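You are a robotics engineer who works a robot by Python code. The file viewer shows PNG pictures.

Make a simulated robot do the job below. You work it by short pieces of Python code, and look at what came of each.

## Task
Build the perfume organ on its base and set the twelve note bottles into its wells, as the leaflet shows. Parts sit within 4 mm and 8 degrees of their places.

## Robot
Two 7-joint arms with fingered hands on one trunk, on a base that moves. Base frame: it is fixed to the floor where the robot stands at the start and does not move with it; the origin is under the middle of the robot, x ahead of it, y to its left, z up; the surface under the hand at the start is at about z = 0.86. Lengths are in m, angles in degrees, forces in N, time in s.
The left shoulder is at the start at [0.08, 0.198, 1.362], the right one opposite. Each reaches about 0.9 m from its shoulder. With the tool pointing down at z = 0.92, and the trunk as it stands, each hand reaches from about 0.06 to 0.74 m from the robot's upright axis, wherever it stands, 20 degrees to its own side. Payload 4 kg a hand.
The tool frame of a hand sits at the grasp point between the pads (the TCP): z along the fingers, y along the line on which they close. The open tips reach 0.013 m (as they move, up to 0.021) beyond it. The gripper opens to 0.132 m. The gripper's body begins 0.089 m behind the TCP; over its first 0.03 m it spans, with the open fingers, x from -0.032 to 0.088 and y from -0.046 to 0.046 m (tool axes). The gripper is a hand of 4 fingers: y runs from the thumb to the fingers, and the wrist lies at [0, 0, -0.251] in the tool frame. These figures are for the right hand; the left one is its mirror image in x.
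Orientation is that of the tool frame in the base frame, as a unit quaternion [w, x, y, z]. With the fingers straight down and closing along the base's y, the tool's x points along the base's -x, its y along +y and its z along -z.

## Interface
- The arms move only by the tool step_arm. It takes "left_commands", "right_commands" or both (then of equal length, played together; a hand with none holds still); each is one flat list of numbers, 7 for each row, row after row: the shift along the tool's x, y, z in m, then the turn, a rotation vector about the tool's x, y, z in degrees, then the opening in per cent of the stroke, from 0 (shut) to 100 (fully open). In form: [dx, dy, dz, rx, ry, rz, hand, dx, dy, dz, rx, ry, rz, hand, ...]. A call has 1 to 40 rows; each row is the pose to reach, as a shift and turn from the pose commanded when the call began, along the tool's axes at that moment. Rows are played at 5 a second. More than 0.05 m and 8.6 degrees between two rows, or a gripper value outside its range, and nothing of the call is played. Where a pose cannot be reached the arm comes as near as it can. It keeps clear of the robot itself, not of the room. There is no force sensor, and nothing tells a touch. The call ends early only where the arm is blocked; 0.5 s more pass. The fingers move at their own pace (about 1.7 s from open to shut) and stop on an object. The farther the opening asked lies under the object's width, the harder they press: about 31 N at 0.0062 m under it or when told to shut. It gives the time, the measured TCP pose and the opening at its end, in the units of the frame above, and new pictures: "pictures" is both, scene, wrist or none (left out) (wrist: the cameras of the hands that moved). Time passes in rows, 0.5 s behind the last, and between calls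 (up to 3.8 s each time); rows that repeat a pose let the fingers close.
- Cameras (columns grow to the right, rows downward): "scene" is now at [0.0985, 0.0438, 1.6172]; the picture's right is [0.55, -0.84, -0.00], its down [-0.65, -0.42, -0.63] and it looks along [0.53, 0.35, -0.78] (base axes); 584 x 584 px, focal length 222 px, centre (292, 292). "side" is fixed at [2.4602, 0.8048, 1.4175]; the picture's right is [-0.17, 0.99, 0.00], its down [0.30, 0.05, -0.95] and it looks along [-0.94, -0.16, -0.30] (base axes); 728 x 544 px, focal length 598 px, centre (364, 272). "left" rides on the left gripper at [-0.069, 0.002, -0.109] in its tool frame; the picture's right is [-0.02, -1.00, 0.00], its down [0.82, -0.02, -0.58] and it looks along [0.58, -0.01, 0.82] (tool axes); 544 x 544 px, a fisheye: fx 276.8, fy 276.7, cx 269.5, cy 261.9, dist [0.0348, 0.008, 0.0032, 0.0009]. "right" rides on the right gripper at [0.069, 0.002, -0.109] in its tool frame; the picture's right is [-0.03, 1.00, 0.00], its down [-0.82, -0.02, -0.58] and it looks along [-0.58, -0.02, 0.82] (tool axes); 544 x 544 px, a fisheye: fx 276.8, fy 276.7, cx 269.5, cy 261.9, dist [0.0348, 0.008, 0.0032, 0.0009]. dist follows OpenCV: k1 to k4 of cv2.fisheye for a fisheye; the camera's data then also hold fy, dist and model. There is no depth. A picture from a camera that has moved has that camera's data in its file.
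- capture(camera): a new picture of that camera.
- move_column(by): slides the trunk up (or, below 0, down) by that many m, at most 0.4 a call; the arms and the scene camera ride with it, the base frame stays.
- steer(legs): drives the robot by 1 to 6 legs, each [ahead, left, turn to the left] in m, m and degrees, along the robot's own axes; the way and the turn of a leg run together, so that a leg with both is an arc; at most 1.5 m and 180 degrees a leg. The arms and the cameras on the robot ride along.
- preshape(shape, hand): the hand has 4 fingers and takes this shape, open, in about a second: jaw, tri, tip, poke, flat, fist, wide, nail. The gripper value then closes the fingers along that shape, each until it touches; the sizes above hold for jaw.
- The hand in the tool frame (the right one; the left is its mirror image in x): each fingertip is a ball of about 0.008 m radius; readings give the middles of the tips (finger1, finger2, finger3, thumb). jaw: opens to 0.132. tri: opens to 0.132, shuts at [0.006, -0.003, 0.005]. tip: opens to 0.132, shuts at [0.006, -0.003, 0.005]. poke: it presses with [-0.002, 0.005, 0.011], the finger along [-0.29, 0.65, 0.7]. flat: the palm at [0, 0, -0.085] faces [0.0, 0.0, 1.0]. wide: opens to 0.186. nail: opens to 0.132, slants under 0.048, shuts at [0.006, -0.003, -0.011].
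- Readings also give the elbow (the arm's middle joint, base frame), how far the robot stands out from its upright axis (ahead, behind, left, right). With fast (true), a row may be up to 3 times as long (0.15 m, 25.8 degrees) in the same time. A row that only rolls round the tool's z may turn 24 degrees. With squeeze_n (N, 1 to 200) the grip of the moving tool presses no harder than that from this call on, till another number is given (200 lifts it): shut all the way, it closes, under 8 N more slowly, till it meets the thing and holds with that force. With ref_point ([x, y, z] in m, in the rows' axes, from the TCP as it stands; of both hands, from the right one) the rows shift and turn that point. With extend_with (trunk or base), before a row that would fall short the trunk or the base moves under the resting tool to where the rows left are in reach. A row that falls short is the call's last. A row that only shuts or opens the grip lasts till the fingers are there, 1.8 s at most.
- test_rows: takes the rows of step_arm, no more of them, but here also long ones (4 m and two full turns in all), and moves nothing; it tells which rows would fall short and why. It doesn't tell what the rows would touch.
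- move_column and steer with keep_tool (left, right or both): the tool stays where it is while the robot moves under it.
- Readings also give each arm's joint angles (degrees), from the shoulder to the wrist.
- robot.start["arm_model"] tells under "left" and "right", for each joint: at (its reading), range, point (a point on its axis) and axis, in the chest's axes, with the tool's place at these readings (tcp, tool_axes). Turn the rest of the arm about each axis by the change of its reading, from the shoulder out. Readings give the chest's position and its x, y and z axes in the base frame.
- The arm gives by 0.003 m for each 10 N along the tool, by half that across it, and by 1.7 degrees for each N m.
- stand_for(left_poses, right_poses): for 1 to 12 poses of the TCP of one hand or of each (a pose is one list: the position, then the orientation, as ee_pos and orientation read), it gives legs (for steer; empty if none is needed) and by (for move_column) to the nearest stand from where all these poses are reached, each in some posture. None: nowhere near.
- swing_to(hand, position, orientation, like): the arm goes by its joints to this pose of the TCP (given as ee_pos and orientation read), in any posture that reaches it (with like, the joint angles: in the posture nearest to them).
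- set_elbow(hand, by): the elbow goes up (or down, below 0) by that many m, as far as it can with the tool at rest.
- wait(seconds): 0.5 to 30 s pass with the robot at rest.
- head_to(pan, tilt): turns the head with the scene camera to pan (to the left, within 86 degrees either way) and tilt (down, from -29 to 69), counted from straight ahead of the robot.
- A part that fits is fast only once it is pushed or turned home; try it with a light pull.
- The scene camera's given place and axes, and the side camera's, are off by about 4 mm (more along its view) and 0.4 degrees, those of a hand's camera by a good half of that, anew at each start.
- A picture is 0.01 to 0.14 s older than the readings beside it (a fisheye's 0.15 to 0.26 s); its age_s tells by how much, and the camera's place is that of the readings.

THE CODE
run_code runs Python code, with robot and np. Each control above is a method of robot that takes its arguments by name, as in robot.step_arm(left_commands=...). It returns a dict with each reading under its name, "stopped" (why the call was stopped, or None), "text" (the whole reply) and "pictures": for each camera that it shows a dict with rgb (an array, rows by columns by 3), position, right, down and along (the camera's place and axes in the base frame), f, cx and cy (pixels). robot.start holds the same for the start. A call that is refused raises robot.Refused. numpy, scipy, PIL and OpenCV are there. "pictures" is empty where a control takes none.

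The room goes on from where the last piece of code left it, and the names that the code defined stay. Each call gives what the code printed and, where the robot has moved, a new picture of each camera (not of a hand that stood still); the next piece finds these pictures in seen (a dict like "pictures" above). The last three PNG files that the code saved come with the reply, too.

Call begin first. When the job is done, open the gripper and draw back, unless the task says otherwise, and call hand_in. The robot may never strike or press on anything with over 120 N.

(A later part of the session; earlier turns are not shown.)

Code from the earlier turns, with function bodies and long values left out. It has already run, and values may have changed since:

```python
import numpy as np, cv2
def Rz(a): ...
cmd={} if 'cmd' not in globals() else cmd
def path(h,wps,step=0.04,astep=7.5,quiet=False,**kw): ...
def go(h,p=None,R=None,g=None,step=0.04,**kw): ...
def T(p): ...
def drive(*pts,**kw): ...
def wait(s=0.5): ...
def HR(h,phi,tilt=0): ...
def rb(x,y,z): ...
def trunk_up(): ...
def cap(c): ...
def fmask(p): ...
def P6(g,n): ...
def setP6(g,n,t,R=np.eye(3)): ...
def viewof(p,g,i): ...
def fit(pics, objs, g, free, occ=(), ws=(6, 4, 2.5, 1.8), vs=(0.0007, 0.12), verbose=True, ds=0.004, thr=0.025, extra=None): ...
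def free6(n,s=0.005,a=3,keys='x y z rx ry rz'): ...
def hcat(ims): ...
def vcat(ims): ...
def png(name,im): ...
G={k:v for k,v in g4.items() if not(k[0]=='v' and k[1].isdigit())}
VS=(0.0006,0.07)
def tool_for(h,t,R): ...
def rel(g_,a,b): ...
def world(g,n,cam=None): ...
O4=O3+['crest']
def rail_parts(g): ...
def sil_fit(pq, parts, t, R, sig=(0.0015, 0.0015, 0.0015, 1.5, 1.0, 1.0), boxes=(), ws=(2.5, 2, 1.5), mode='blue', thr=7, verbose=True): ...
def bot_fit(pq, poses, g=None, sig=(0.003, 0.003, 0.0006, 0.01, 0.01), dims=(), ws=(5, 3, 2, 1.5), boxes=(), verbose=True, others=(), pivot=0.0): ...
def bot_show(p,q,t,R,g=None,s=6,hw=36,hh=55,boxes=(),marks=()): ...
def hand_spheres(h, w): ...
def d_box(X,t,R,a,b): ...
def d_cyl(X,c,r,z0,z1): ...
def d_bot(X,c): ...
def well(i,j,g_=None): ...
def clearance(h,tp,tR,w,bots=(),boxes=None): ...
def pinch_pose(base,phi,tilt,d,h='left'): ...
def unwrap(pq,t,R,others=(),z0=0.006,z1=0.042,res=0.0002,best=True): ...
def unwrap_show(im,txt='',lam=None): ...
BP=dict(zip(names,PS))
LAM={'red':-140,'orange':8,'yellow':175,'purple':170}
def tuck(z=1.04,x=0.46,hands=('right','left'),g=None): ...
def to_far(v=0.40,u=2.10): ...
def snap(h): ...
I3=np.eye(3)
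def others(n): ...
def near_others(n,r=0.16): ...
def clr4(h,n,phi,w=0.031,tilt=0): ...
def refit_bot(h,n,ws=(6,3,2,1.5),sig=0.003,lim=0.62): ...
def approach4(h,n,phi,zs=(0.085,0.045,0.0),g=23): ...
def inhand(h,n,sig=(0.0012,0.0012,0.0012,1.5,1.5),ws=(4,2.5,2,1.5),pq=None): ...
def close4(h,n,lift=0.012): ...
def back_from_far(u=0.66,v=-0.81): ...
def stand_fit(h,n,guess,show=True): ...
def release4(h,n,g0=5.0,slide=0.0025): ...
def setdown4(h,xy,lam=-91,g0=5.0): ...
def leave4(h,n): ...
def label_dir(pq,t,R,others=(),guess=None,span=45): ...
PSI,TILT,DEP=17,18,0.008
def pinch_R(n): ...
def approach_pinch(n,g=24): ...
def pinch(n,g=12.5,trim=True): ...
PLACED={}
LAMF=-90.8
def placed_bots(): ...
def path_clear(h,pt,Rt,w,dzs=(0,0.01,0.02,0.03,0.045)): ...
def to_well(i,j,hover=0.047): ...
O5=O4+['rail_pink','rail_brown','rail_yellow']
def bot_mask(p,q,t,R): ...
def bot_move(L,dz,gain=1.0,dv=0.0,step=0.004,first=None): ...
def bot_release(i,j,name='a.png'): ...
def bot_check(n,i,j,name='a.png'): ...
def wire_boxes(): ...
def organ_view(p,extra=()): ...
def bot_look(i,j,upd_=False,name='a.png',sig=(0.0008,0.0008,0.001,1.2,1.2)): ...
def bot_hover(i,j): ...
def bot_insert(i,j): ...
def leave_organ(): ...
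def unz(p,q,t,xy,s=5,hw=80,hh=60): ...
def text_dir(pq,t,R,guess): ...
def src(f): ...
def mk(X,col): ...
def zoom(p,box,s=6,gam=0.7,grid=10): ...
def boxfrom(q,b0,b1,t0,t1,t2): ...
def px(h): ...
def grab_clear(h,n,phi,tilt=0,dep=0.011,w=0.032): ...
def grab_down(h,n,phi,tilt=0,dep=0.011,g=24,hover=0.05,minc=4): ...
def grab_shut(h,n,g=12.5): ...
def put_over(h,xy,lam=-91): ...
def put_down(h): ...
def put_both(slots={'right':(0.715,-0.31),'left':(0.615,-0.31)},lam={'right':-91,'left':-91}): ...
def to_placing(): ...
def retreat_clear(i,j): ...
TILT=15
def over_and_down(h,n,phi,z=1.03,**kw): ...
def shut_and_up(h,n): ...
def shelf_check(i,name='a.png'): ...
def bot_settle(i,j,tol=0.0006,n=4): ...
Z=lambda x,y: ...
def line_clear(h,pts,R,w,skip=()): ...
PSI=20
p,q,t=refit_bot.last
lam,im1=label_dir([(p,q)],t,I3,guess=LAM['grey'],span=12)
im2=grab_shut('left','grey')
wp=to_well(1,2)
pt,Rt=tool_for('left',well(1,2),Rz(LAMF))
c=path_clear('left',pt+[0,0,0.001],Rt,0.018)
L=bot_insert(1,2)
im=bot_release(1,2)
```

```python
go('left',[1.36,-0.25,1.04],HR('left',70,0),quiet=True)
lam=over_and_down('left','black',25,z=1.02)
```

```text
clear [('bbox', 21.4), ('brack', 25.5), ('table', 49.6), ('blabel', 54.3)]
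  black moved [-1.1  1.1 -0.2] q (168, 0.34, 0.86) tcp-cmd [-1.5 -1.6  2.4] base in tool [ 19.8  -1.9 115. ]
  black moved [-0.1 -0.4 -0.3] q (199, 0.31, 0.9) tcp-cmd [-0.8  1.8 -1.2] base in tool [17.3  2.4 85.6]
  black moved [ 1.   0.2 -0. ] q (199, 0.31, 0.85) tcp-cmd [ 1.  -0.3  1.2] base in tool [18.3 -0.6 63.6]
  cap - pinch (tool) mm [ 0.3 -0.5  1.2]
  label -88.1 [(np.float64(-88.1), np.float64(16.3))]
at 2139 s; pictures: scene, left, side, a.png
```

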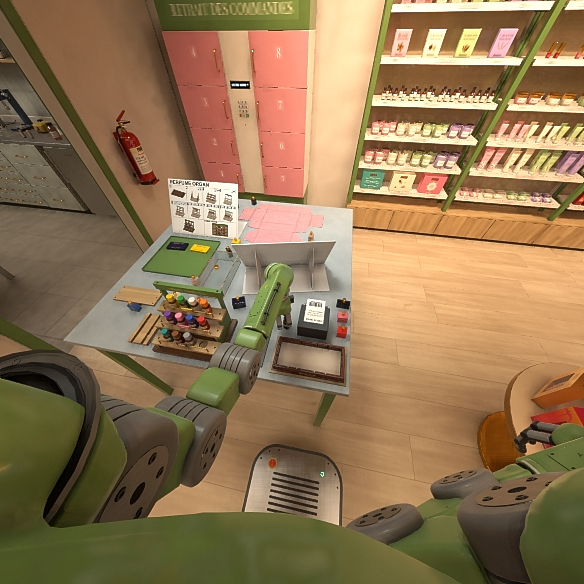

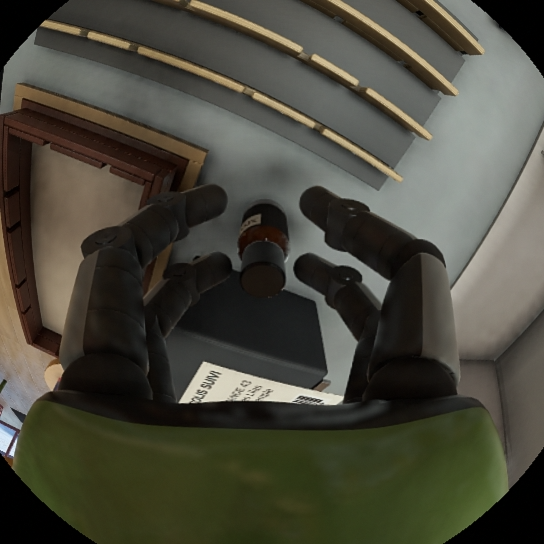

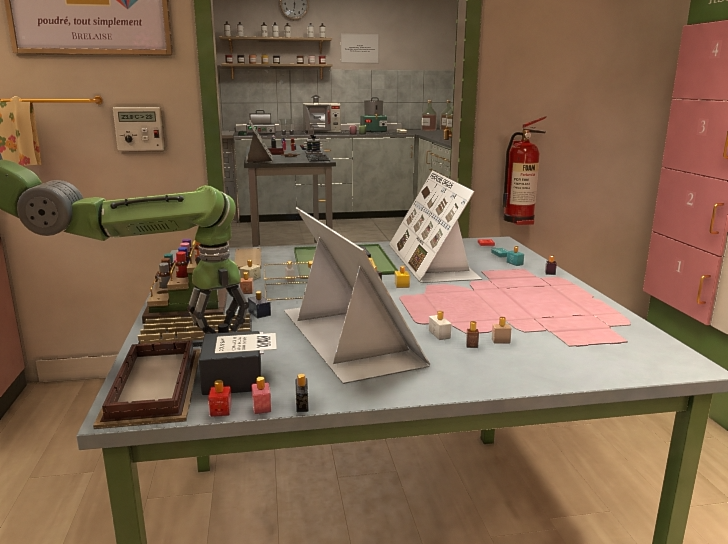

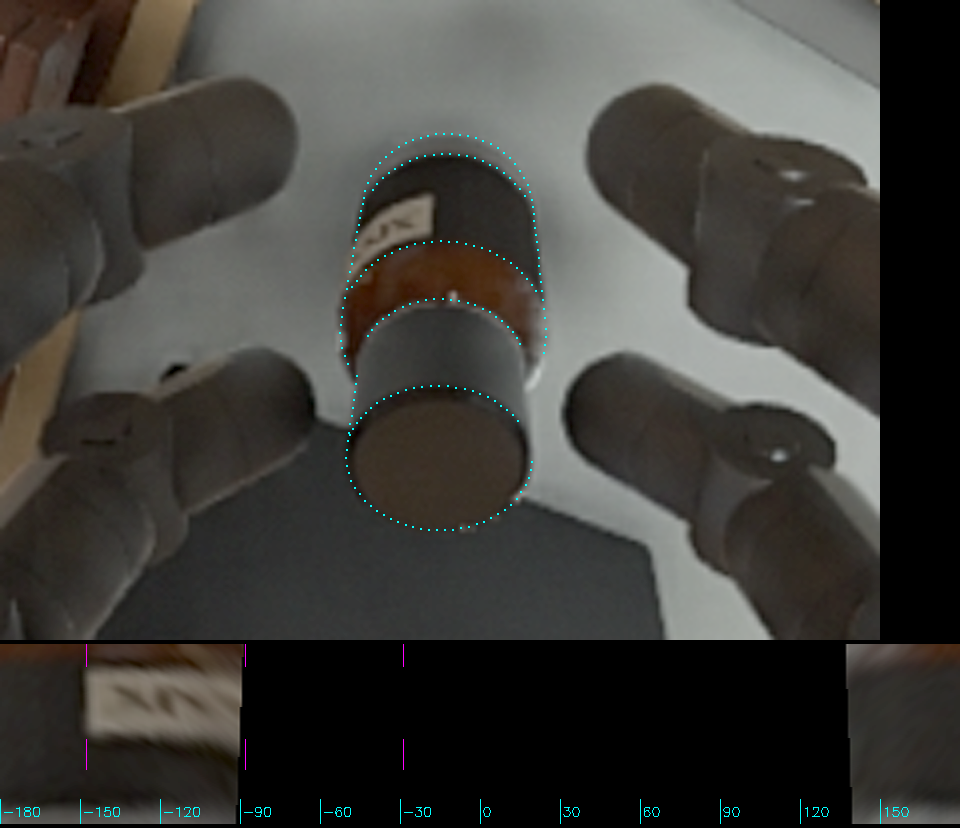

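```python
LAM['black']=lam; im=grab_shut('left','black'); p0=cmd['left'][0]
path('left',[(p0+[0,0,0.03],None,None,0.012),(np.r_[p0[:2],1.04],None,None,0.025),([1.35,-0.28,1.04],HR('left',90,0),None,0.03)],quiet=True)
drive((1.52,-0.90,90)); tuck(hands=('left',)); drive((1.03,-0.90,90),(1.03,-0.885,90))
put_over('left',(0.68,-0.31),-91); im0=put_down('left'); p0=cmd['left'][0]
path('left',[(p0+[0,0,0.03],None,None,0.015),(np.r_[p0[:2],1.0],None,None,0.03),([0.70,-0.33,1.0],HR('left',110,15))],quiet=True)
im1=grab_down('left','black',LAM['black']+180+PSI,TILT,DEP); p,q,t=refit_bot.last; lam,im2=label_dir([(p,q)],t,I3,guess=LAM['black'],span=12)
png('a.png',vcat([hcat([im0,im1]),im2]))
```

```text
black in tool [17.9 -0.5 63.3] axis [0.1 0.2] world tilt [0.2 0. ] q (123, 0.46, 0.82) w 0.0163
robot [ 1.518 -0.898 89.9  ] out [0.532, 0.275, 0.275, 0.589]
robot [ 1.026 -0.9   90.2  ] out [0.522, 0.275, 0.28, 0.59]
robot [ 1.032 -0.886 89.9  ] out [0.524, 0.275, 0.281, 0.589]
black clear [('table', 50.3), ('pblue', 68.0), ('rack', 79.0)]
  black in tool [18.2 -0.3 62.9] axis [-0.4 -0.3] world tilt [-0.9  0.5] q (142, 0.27, 0.82) w 0.0161
  in-hand height change mm 0.7
  black moved [-0.9 -1.5  0.3] q (191, 0.22, 0.88) tcp-cmd [-1.3 -0.9  2.1] base in tool [18.3  0.6 93.2]
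 clear [('table', 43.3), ('rack', 47.3), ('pblue', 87.0), ('shelf_2', 160.0)]
  black moved [-0.5  0.6 -0.1] q (193, 0.29, 0.79) tcp-cmd [-2.4 -0.7  2.6] base in tool [-11.4   2.7 114.4]
  black moved [ 1.1 -0.6 -0.6] q (221, 0.28, 0.77) tcp-cmd [ 1.4 -0.9 -2. ] base in tool [-3.3 -0.5 85.3]
  black moved [-0.1  0.9  1. ] q (249, 0.36, 0.91) tcp-cmd [-0.3  0.   3.2] base in tool [ 2.4  0.4 65.7]
  cap - pinch (tool) mm [-0.1  0.5  3.3]
  black moved [0.4 0.3 0. ] q (257, 0.29, 0.84) tcp-cmd [0.7 2.5 1.1] base in tool [ 0.9 -1.4 61.8]
  cap - pinch (tool) mm [-1.3 -1.1 -1.5]
  black moved [-0.6  0.3  0.4] q (254, 0.33, 0.85) tcp-cmd [0.1 2.1 1.7] base in tool [ 2.7 -0.3 63.2]
  cap - pinch (tool) mm [ 0.2 -0.1  0.2]
  label -84.1 [(np.float64(-84.1), np.float64(13.6))]
at 2187 s; pictures: scene, right, left, side, a.png
```

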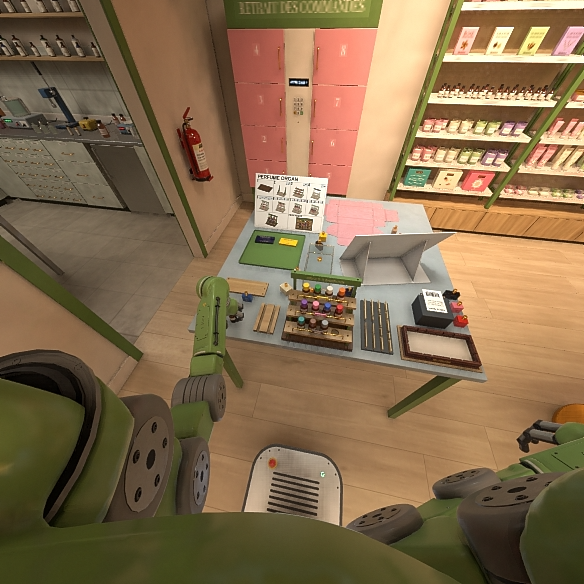

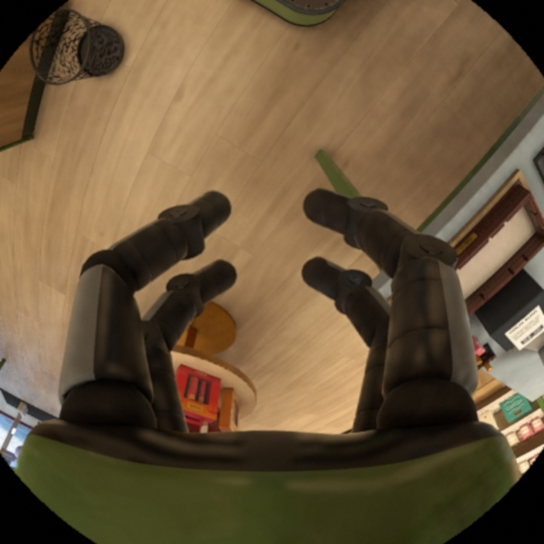

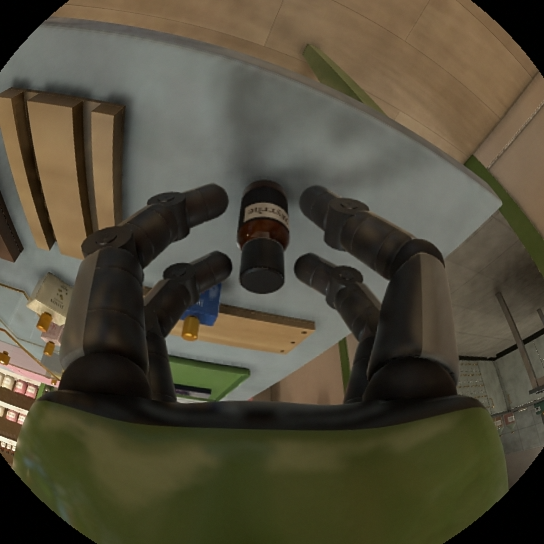

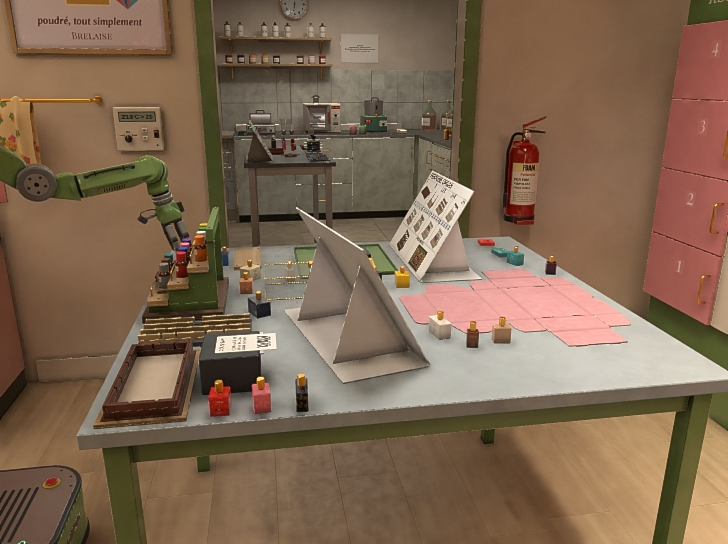

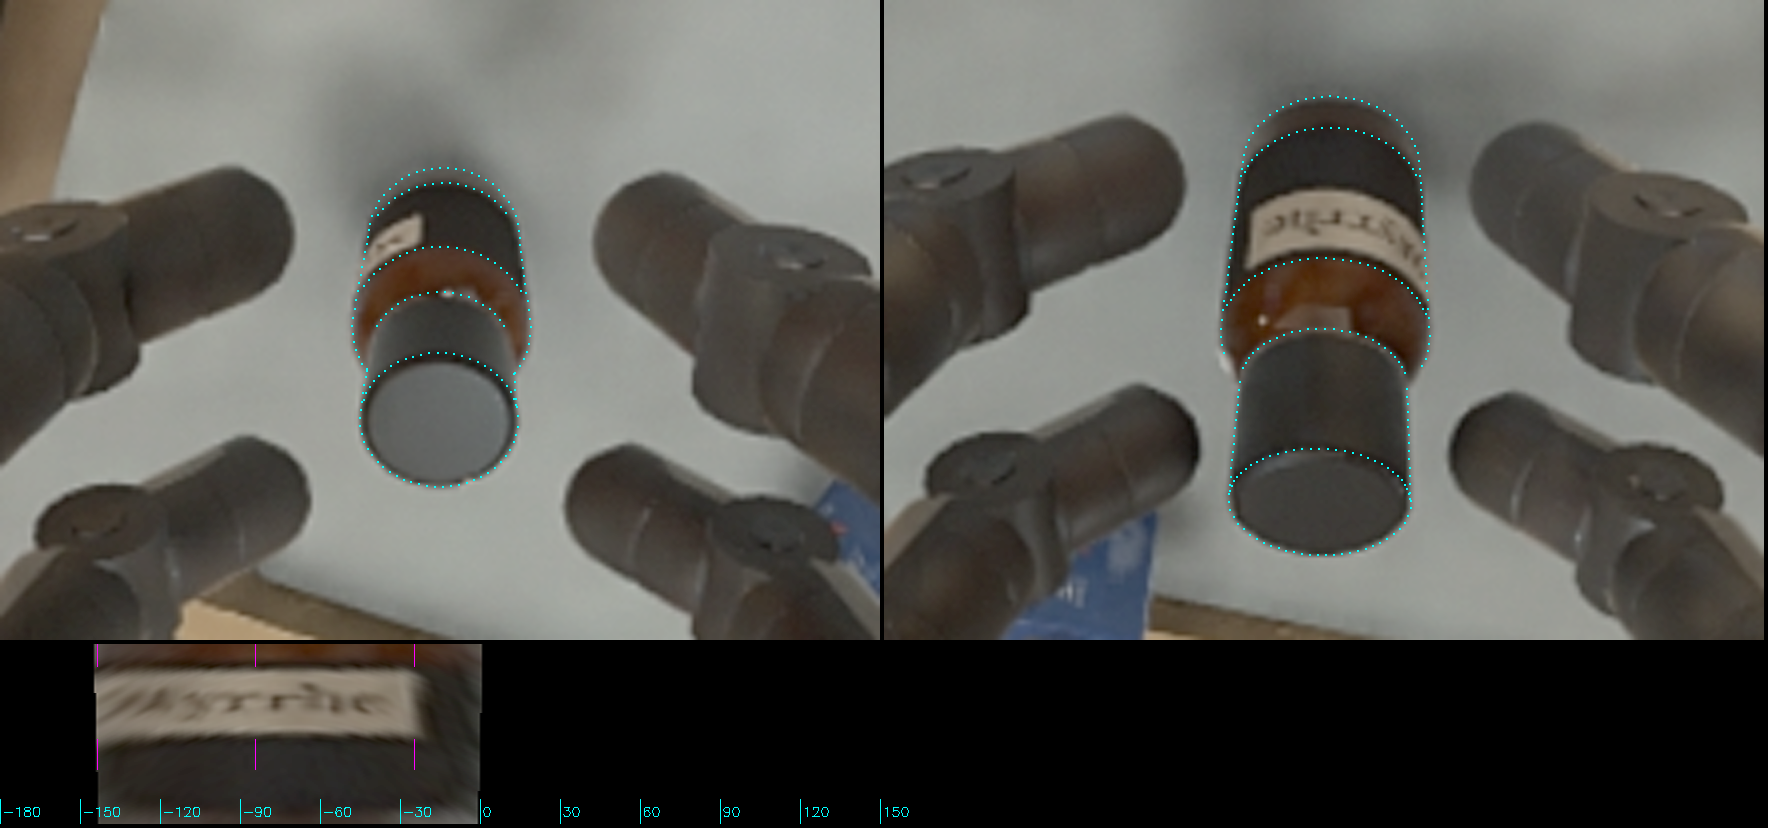

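```python
LAM['black']=-85.; go('left',cmd['left'][0]+[0,0,0.045],step=0.01,quiet=True)
im=grab_down('left','black',LAM['black']+180+PSI,TILT,DEP); im2=grab_shut('left','black'); png('b.png',hcat([im,im2]))
assert retreat_clear(1,3)>1
wp=to_well(1,3); pt,Rt=tool_for('left',well(1,3),Rz(LAMF)); c=path_clear('left',pt+[0,0,0.001],Rt,0.018); print(c); assert c[0][1]>2.5
path('left',wp[:4],quiet=True); L=bot_look(1,3,upd_=True); g1=shelf_check(1,'c.png'); L=bot_settle(1,3)
```

```text
clear [('table', 43.3), ('rack', 45.1), ('pblue', 81.6), ('shelf_2', 155.6)]
  black moved [-1.2 -1.6 -0.2] q (192, 0.35, 0.76) tcp-cmd [-0.8  0.2  0.7] base in tool [-12.4  -1.2 112.1]
  black moved [ 1.7 -0.6 -0.8] q (220, 0.36, 0.75) tcp-cmd [ 0.8  0.3 -1.5] base in tool [-4.5  0.4 85.6]
  black moved [-0.1  0.6 -0.1] q (244, 0.33, 0.83) tcp-cmd [ 1.  -0.9  2.5] base in tool [ 3.7 -0.4 66.2]
  cap - pinch (tool) mm [ 1.1 -0.4  2.8]
  black moved [-0.4  0.2 -0.1] q (247, 0.31, 0.87) tcp-cmd [-0.2  0.3  1.8] base in tool [ 1.7  0.2 63.4]
  cap - pinch (tool) mm [-0.7  0.2 -0.1]
  black in tool [ 3.   0.5 63.9] axis [13.4 -1. ] world tilt [-0.5 -1.6] q (146, 0.22, 0.88) w 0.0174
 retreat [[('grey', 2.2), ('rail_pink', 5.6)], [('grey', 9.1), ('rail_pink', 14.8)], [('grey', 28.1), ('rail_pink', 36.3)]]
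[('grey', 4.8), ('rail_pink', 6.8), ('shelf_2', 12.7), ('rail_brown', 13.3)]
  base-well [ -0.4 -18.5  45.9] fit [ -0.7 -19.   46.1] tilt [0.9 1. ] | tcp-cmd [ 0.2 -2.9 -0.3] (293, 0.27) (143, 0.33, 0.84) [('grey', 37.3), ('red', 43.8)]
shelf_1 shift mm [-0.31 -0.01  0.  ] rz 0.04
  base-well [ -0.3 -18.4  46. ] fit [ -0.5 -19.   46.2] tilt [0.8 1.1] | tcp-cmd [ 0.3 -2.8 -0.2] (293, 0.26) (141, 0.38, 0.84) [('grey', 37.3), ('red', 43.7)]
  base-well [ 0.5 -0.3 34.4] fit [-0.8 -0.6 34.6] tilt [1.2 0.9] | tcp-cmd [0.3 0.8 0.6] (332, 0.25) (146, 0.38, 0.75) [('rail_pink', 23.0), ('grey', 23.7)]
  base-well [-1.   0.8 13.2] fit [-1.4  0.4 13.6] tilt [0.1 0.4] | tcp-cmd [-1.4  0.7  0.7] (324, 0.28) (113, 0.32, 0.74) [('grey', 8.0), ('rail_pink', 11.4)]
  base-well [ 0.5  0.9 10.1] fit [ 0.9  0.2 10.6] tilt [-0.5  0.6] | tcp-cmd [ 0.8  0.6 -1.1] (320, 0.27) (118, 0.24, 0.81) [('grey', 8.1), ('rail_pink', 10.4)]
  base-well [ 1.  -0.2 11.2] fit [ 1.4 -2.  11.5] tilt [-0.5  1.3] | tcp-cmd [ 0.7 -0.6  0.1] (324, 0.25) (104, 0.59, 0.61) [('grey', 9.1), ('rail_pink', 11.8)]
  base-well [-0.7 -0.2 11.5] fit [ 0.3 -3.2 11.9] tilt [-0.5  1.9] | tcp-cmd [-0.7 -0.3  0.2] (327, 0.28) (108, 0.63, 0.61) [('grey', 8.2), ('rail_pink', 12.0)]
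  base-well [-0.7 -0.2 11.4] fit [-0.3 -3.1 11.9] tilt [-0.2  2. ] | tcp-cmd [-0.3 -0.2  0.2] (329, 0.28) (107, 0.52, 0.65) [('grey', 8.2), ('rail_pink', 12.0)]
at 2214 s; pictures: scene, left, side, b.png, c.png, a.png
```

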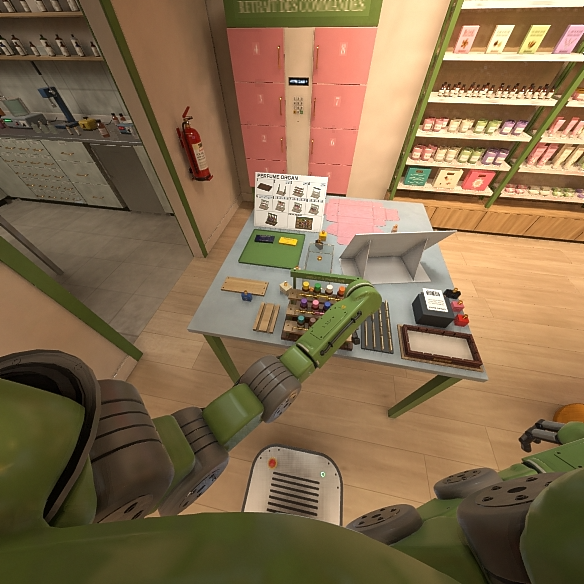

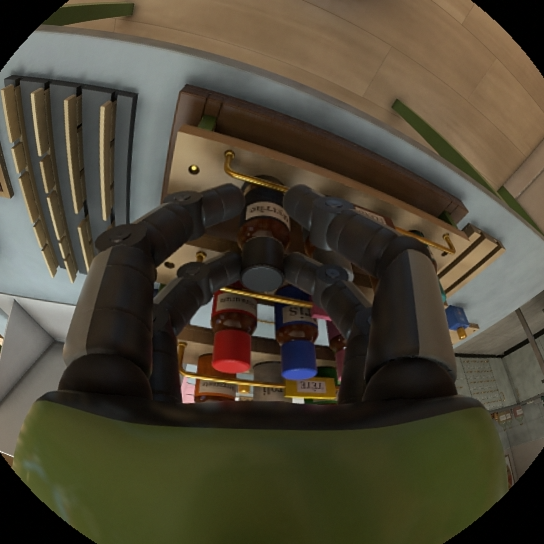

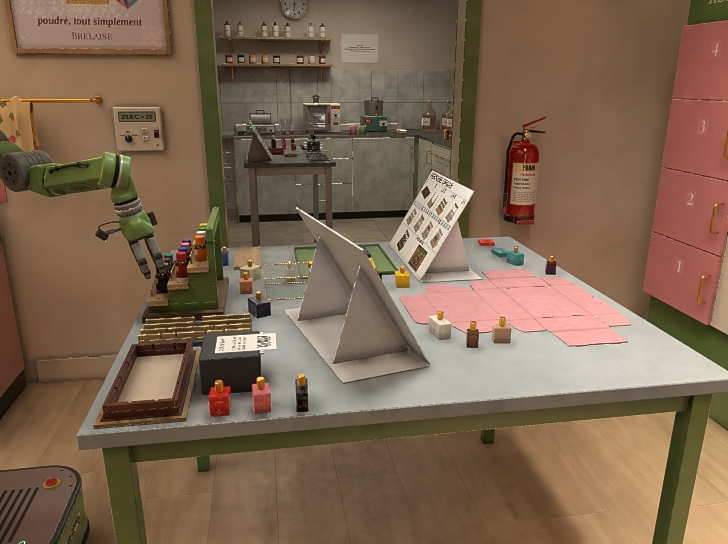

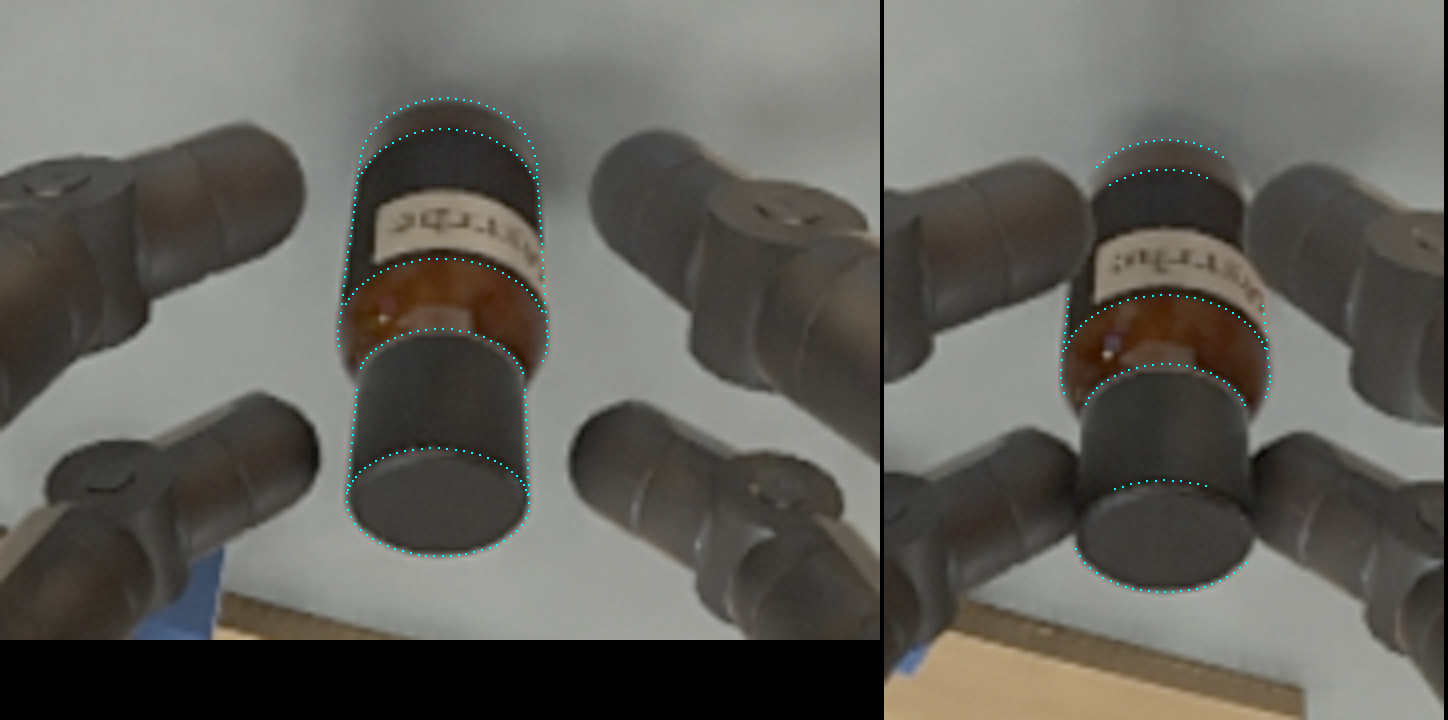

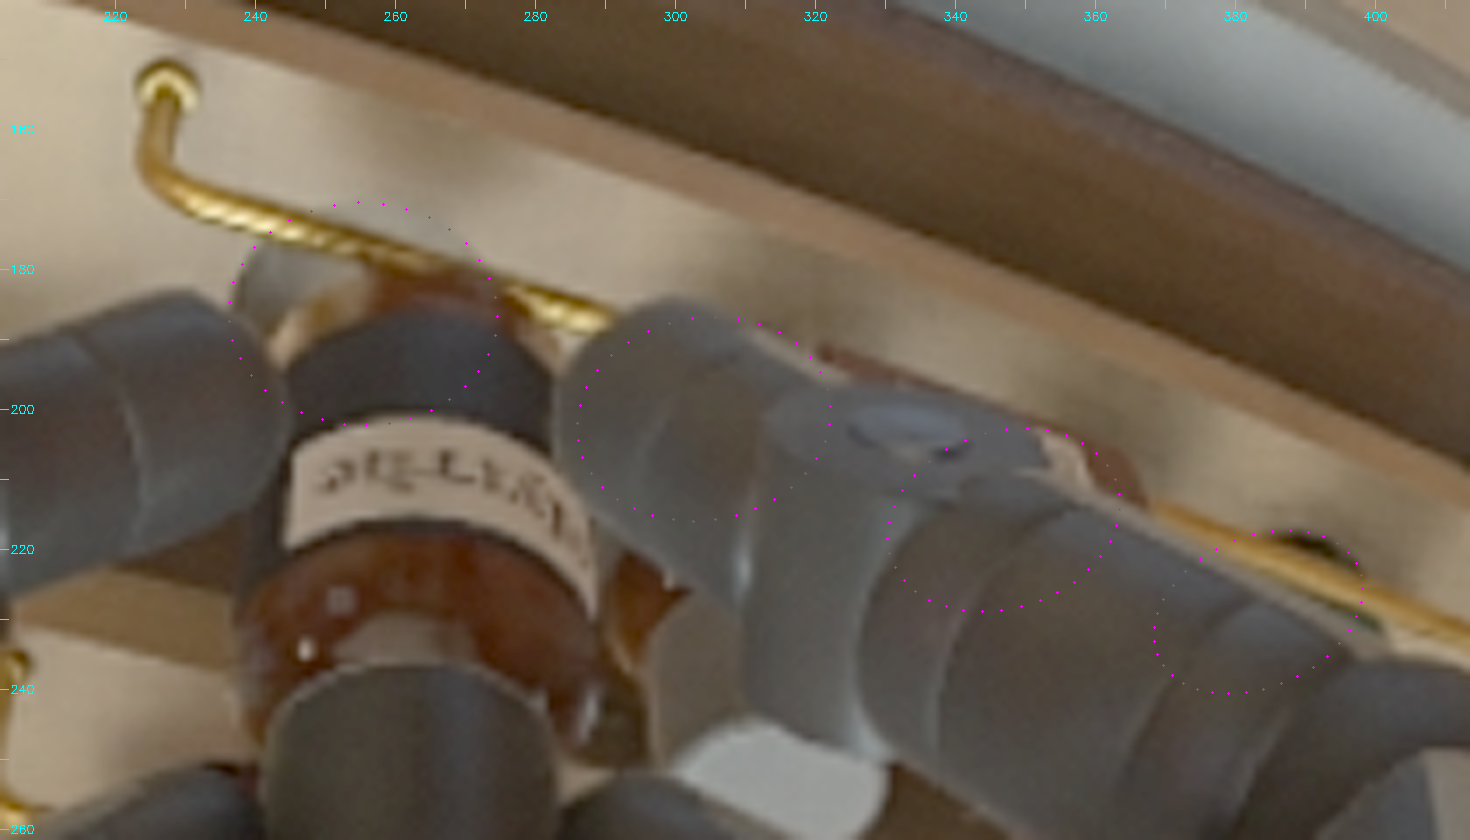

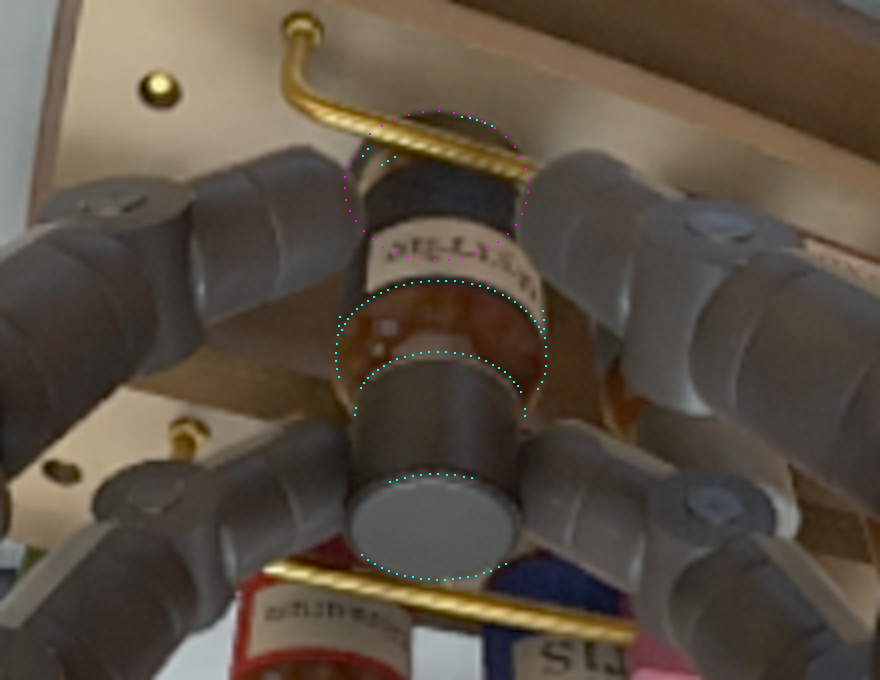

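```python
L=bot_look.last; L['e']=np.r_[-0.0004,-0.0002,L['e'][2]]
L=bot_insert(1,3); im=bot_release(1,3); LAM['black']=LAMF
```

```text
base-well [0.3 1.3 3.1] fit [0.1 0.2 3. ] tilt [0.4 0.8] | tcp-cmd [ 0.8  1.4 -0.9] (302, 0.28) (103, 0.29, 0.8) [('grey', 5.8), ('rail_pink', 6.5)]
  base-well [ 1.1  0.7 -0.3] fit [ 0.8 -1.5  0.3] tilt [0.5 1.5] | tcp-cmd [1.6 0.8 0.4] (285, 0.25) (115, 0.45, 0.77) [('grey', 5.6), ('rail_pink', 6.3)]
  black placed: off mm [ 0.6 -1.3 -0.4] tilt [-1.4  2.6] (170, 0.37, 0.85)
  label -85.0 [(np.float64(-85.0), np.float64(13.8))]
at 2223 s; pictures: scene, left, side, a.png
```

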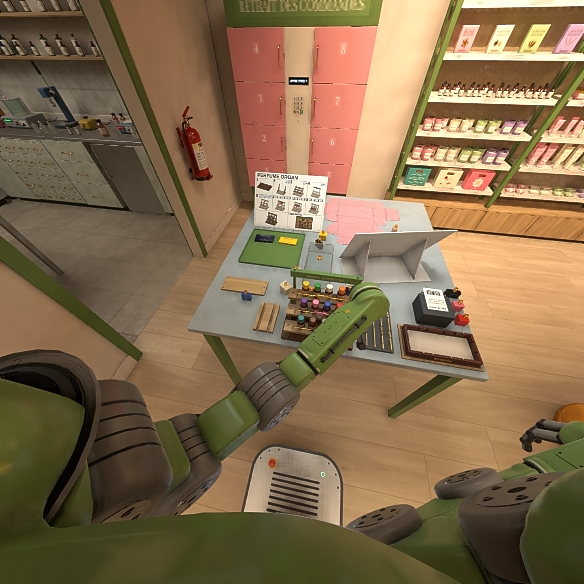

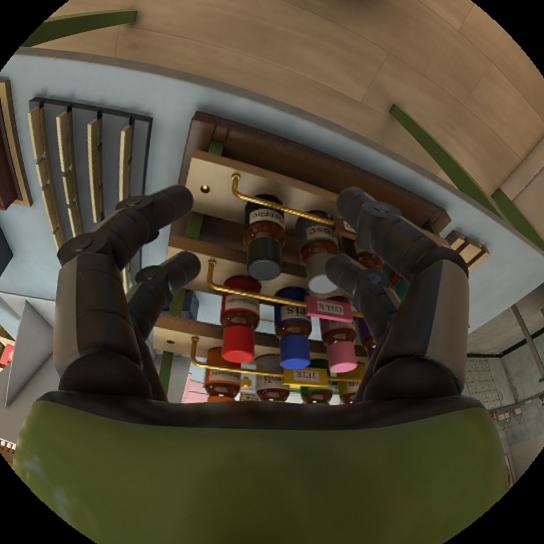

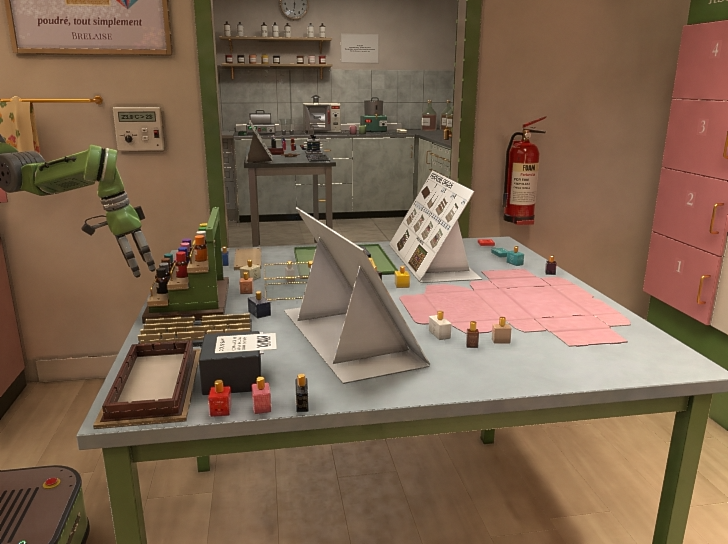

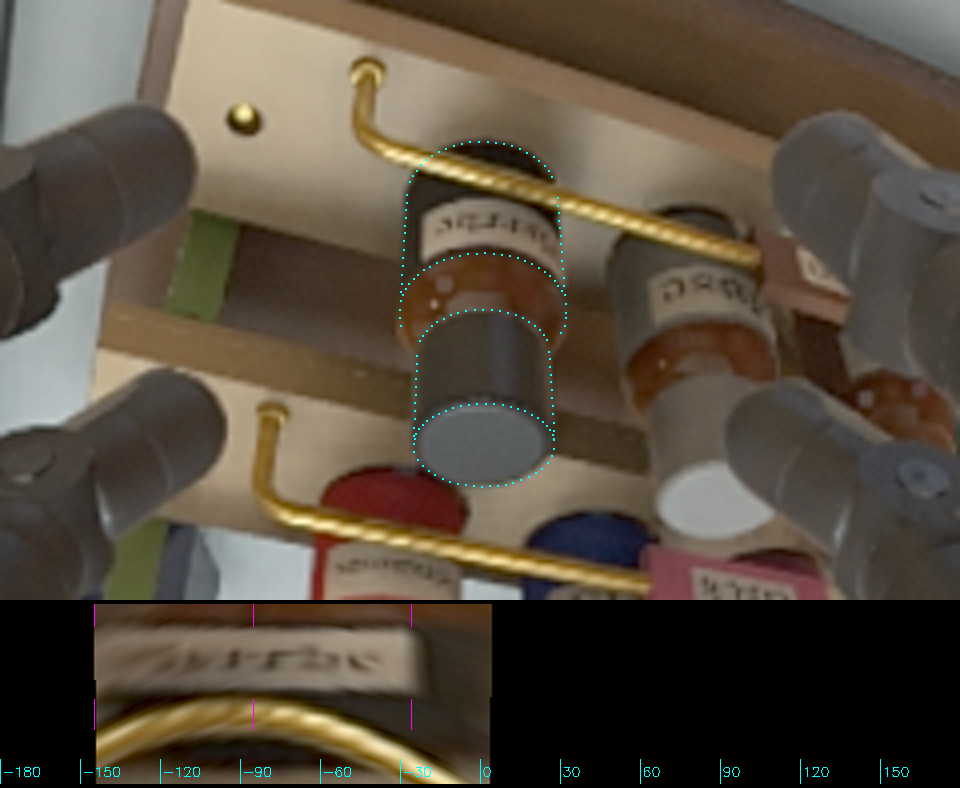

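```python
p0,R0=cmd['left']; path('left',[([p0[0]-0.01,-0.41,1.03],None,None,0.02)],quiet=True)
drive((1.10,-0.95,90))
PV=[]
for pos,phi,tilt in (([1.04,-0.44,1.03],90,25),([0.93,-0.43,1.03],70,22),([1.12,-0.43,1.03],108,22)):
    go('left',pos,HR('left',phi,tilt),g=100,quiet=True); wait(); PV.append(cap('left'))
png('a.png',cv2.resize(np.ascontiguousarray(PV[0]['rgb'][::-1,::-1][130:440,100:460]),None,fx=3.6,fy=3.6,interpolation=cv2.INTER_CUBIC))
png('b.png',hcat([cv2.resize(np.ascontiguousarray(p['rgb'][::-1,::-1][130:440,100:460]),None,fx=2.4,fy=2.4,interpolation=cv2.INTER_CUBIC) for p in PV[1:]]))
```

```text
robot [ 1.099 -0.95  90.   ] out [0.519, 0.275, 0.287, 0.594]
at 2231 s; pictures: scene, right, left, side, a.png, b.png
```

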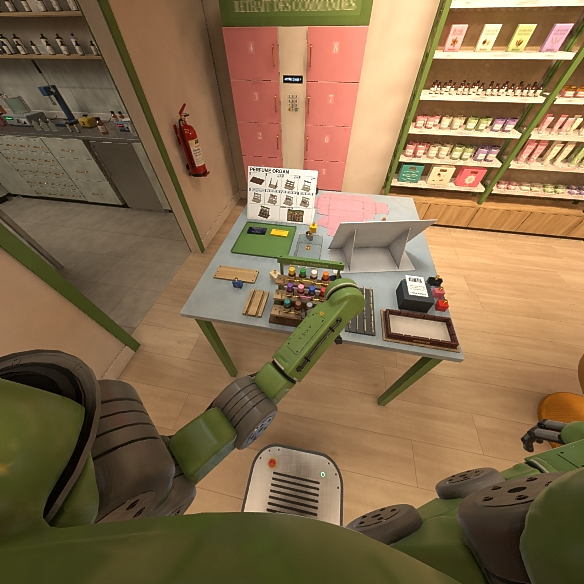

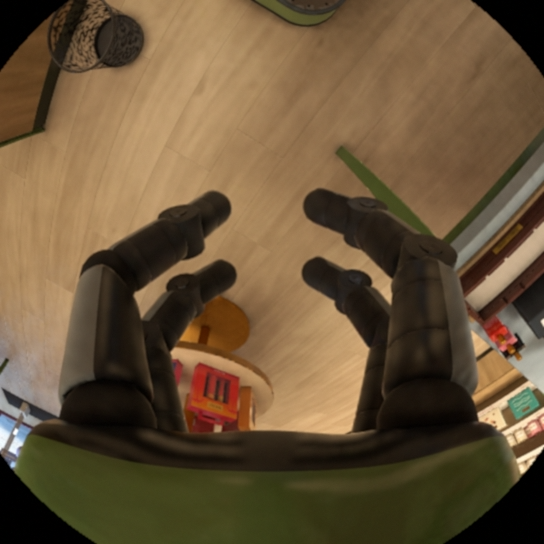

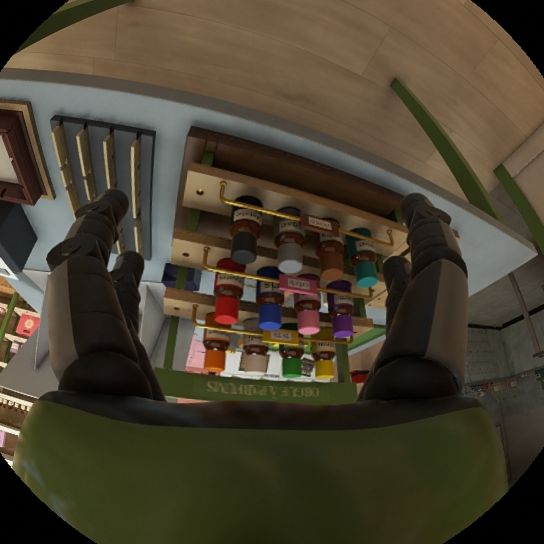

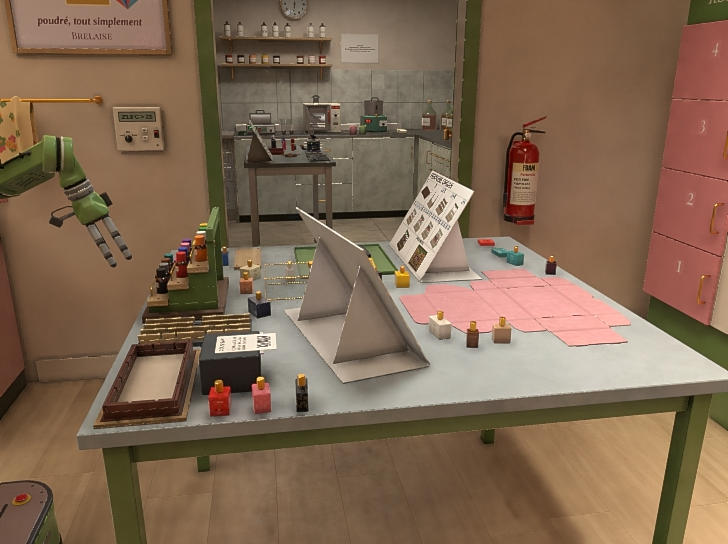

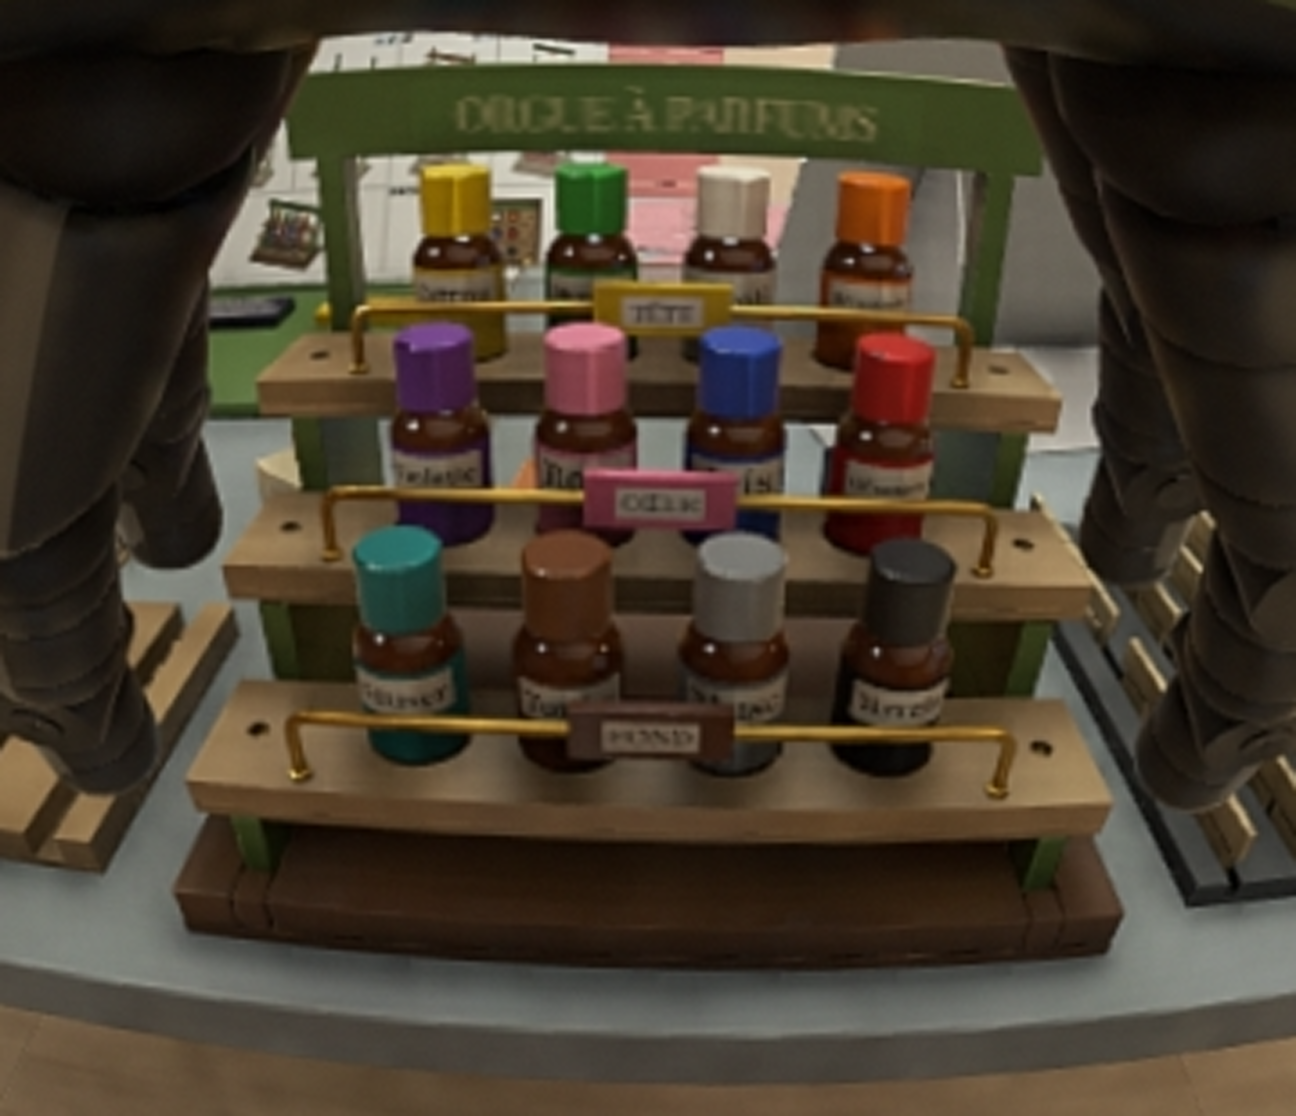

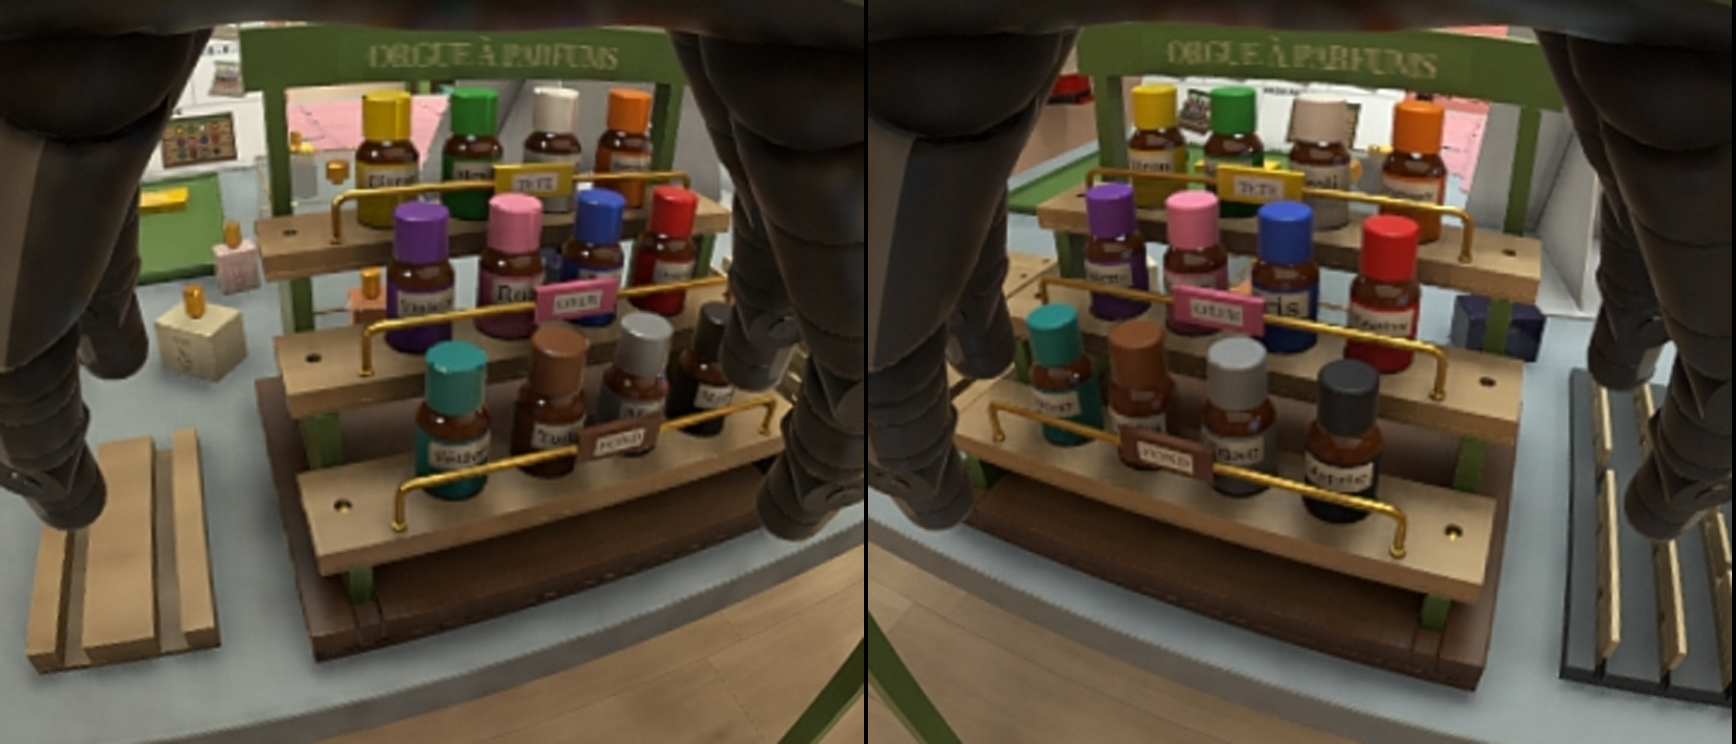

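```python
print(O4,O5); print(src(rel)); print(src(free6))
PM=[]
for p in PV:
    q=viewof(p,G,99); pm=dict(p); m=fmask(p)
    for k in PLACED: m=m|bot_mask(p,q,*BP[k])
    pm['mask']=m; PM.append(pm)
fr={}
for o in O4:
    if o!='base': fr.update(free6(o,0.001,0.5,'x y z rx ry rz'))
g0=fit(PM,O4,G,{},occ=['rail_pink','rail_brown','rail_yellow'],vs=VS,ws=(4,2.5,1.8),verbose=False); print('fixed',[ (len(r),round(float(np.median(np.abs(r))),2)) for r in fit.r])
g1=fit(PM,O4,G,fr,occ=['rail_pink','rail_brown','rail_yellow'],vs=VS,ws=(4,2.5,1.8),verbose=False); print('free',[ (len(r),round(float(np.median(np.abs(r))),2)) for r in fit.r])
for o in O4:
    if o!='base':
        r=rel(g1,o,'base'); r0=rel(G,o,'base'); print(o,'rel base mm',(r[0]*1000).round(1),'deg',np.round(r[1],1),'| change',((r[0]-r0[0])*1000).round(1))
QS=[viewof(p,g1,k) for k,p in enumerate(PV)]
boxes=[b for o in O4 for b in world(g1,o)[1]]
for n,i in(('rail_brown',1),('rail_pink',2),('rail_yellow',3)):
    t,R=sil_fit(list(zip(PM,QS)),rail_parts(G),*P6(G,n),(0.001,0.001,0.001,2,0.5,0.4),boxes,ws=(3,2.5,2,1.5)); setP6(g1,n,t,R); r=rel(g1,n,'shelf_%d'%i)
    print(n,'rel. seat mm',((r[0]-[0,G['sRy'],G['st']])*1000).round(1),'deg',r[1].round(1))
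```

```text
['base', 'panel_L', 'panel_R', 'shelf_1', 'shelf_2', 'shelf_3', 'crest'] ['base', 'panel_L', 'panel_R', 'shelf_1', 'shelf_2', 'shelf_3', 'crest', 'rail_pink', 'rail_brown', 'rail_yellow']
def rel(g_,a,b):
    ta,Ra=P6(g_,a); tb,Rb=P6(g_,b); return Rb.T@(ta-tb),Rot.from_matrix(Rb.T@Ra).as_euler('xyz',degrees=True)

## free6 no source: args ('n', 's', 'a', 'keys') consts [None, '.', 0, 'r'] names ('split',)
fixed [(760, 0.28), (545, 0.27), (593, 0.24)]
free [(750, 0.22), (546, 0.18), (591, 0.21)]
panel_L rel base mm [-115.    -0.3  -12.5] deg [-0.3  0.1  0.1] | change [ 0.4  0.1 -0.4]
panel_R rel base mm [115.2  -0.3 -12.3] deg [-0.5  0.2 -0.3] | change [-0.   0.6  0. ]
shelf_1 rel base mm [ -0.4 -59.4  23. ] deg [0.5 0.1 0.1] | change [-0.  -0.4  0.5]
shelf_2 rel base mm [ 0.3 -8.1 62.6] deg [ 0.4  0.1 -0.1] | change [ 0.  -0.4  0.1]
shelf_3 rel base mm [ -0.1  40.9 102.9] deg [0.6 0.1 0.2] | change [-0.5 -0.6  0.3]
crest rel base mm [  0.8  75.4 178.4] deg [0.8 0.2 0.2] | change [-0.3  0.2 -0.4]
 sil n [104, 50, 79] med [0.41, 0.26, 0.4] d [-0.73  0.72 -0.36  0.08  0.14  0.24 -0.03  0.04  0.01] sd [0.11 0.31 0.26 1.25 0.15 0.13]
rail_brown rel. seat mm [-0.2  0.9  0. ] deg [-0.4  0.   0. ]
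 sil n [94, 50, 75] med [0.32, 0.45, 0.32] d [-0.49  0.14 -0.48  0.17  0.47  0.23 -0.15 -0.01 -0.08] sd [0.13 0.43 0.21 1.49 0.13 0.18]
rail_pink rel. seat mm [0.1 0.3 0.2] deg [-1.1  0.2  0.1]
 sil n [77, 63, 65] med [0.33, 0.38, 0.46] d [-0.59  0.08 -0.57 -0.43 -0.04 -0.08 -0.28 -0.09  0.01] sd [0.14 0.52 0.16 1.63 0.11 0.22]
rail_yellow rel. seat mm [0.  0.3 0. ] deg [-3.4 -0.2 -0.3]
at 2231 s; pictures: none, as the robot has not moved
```

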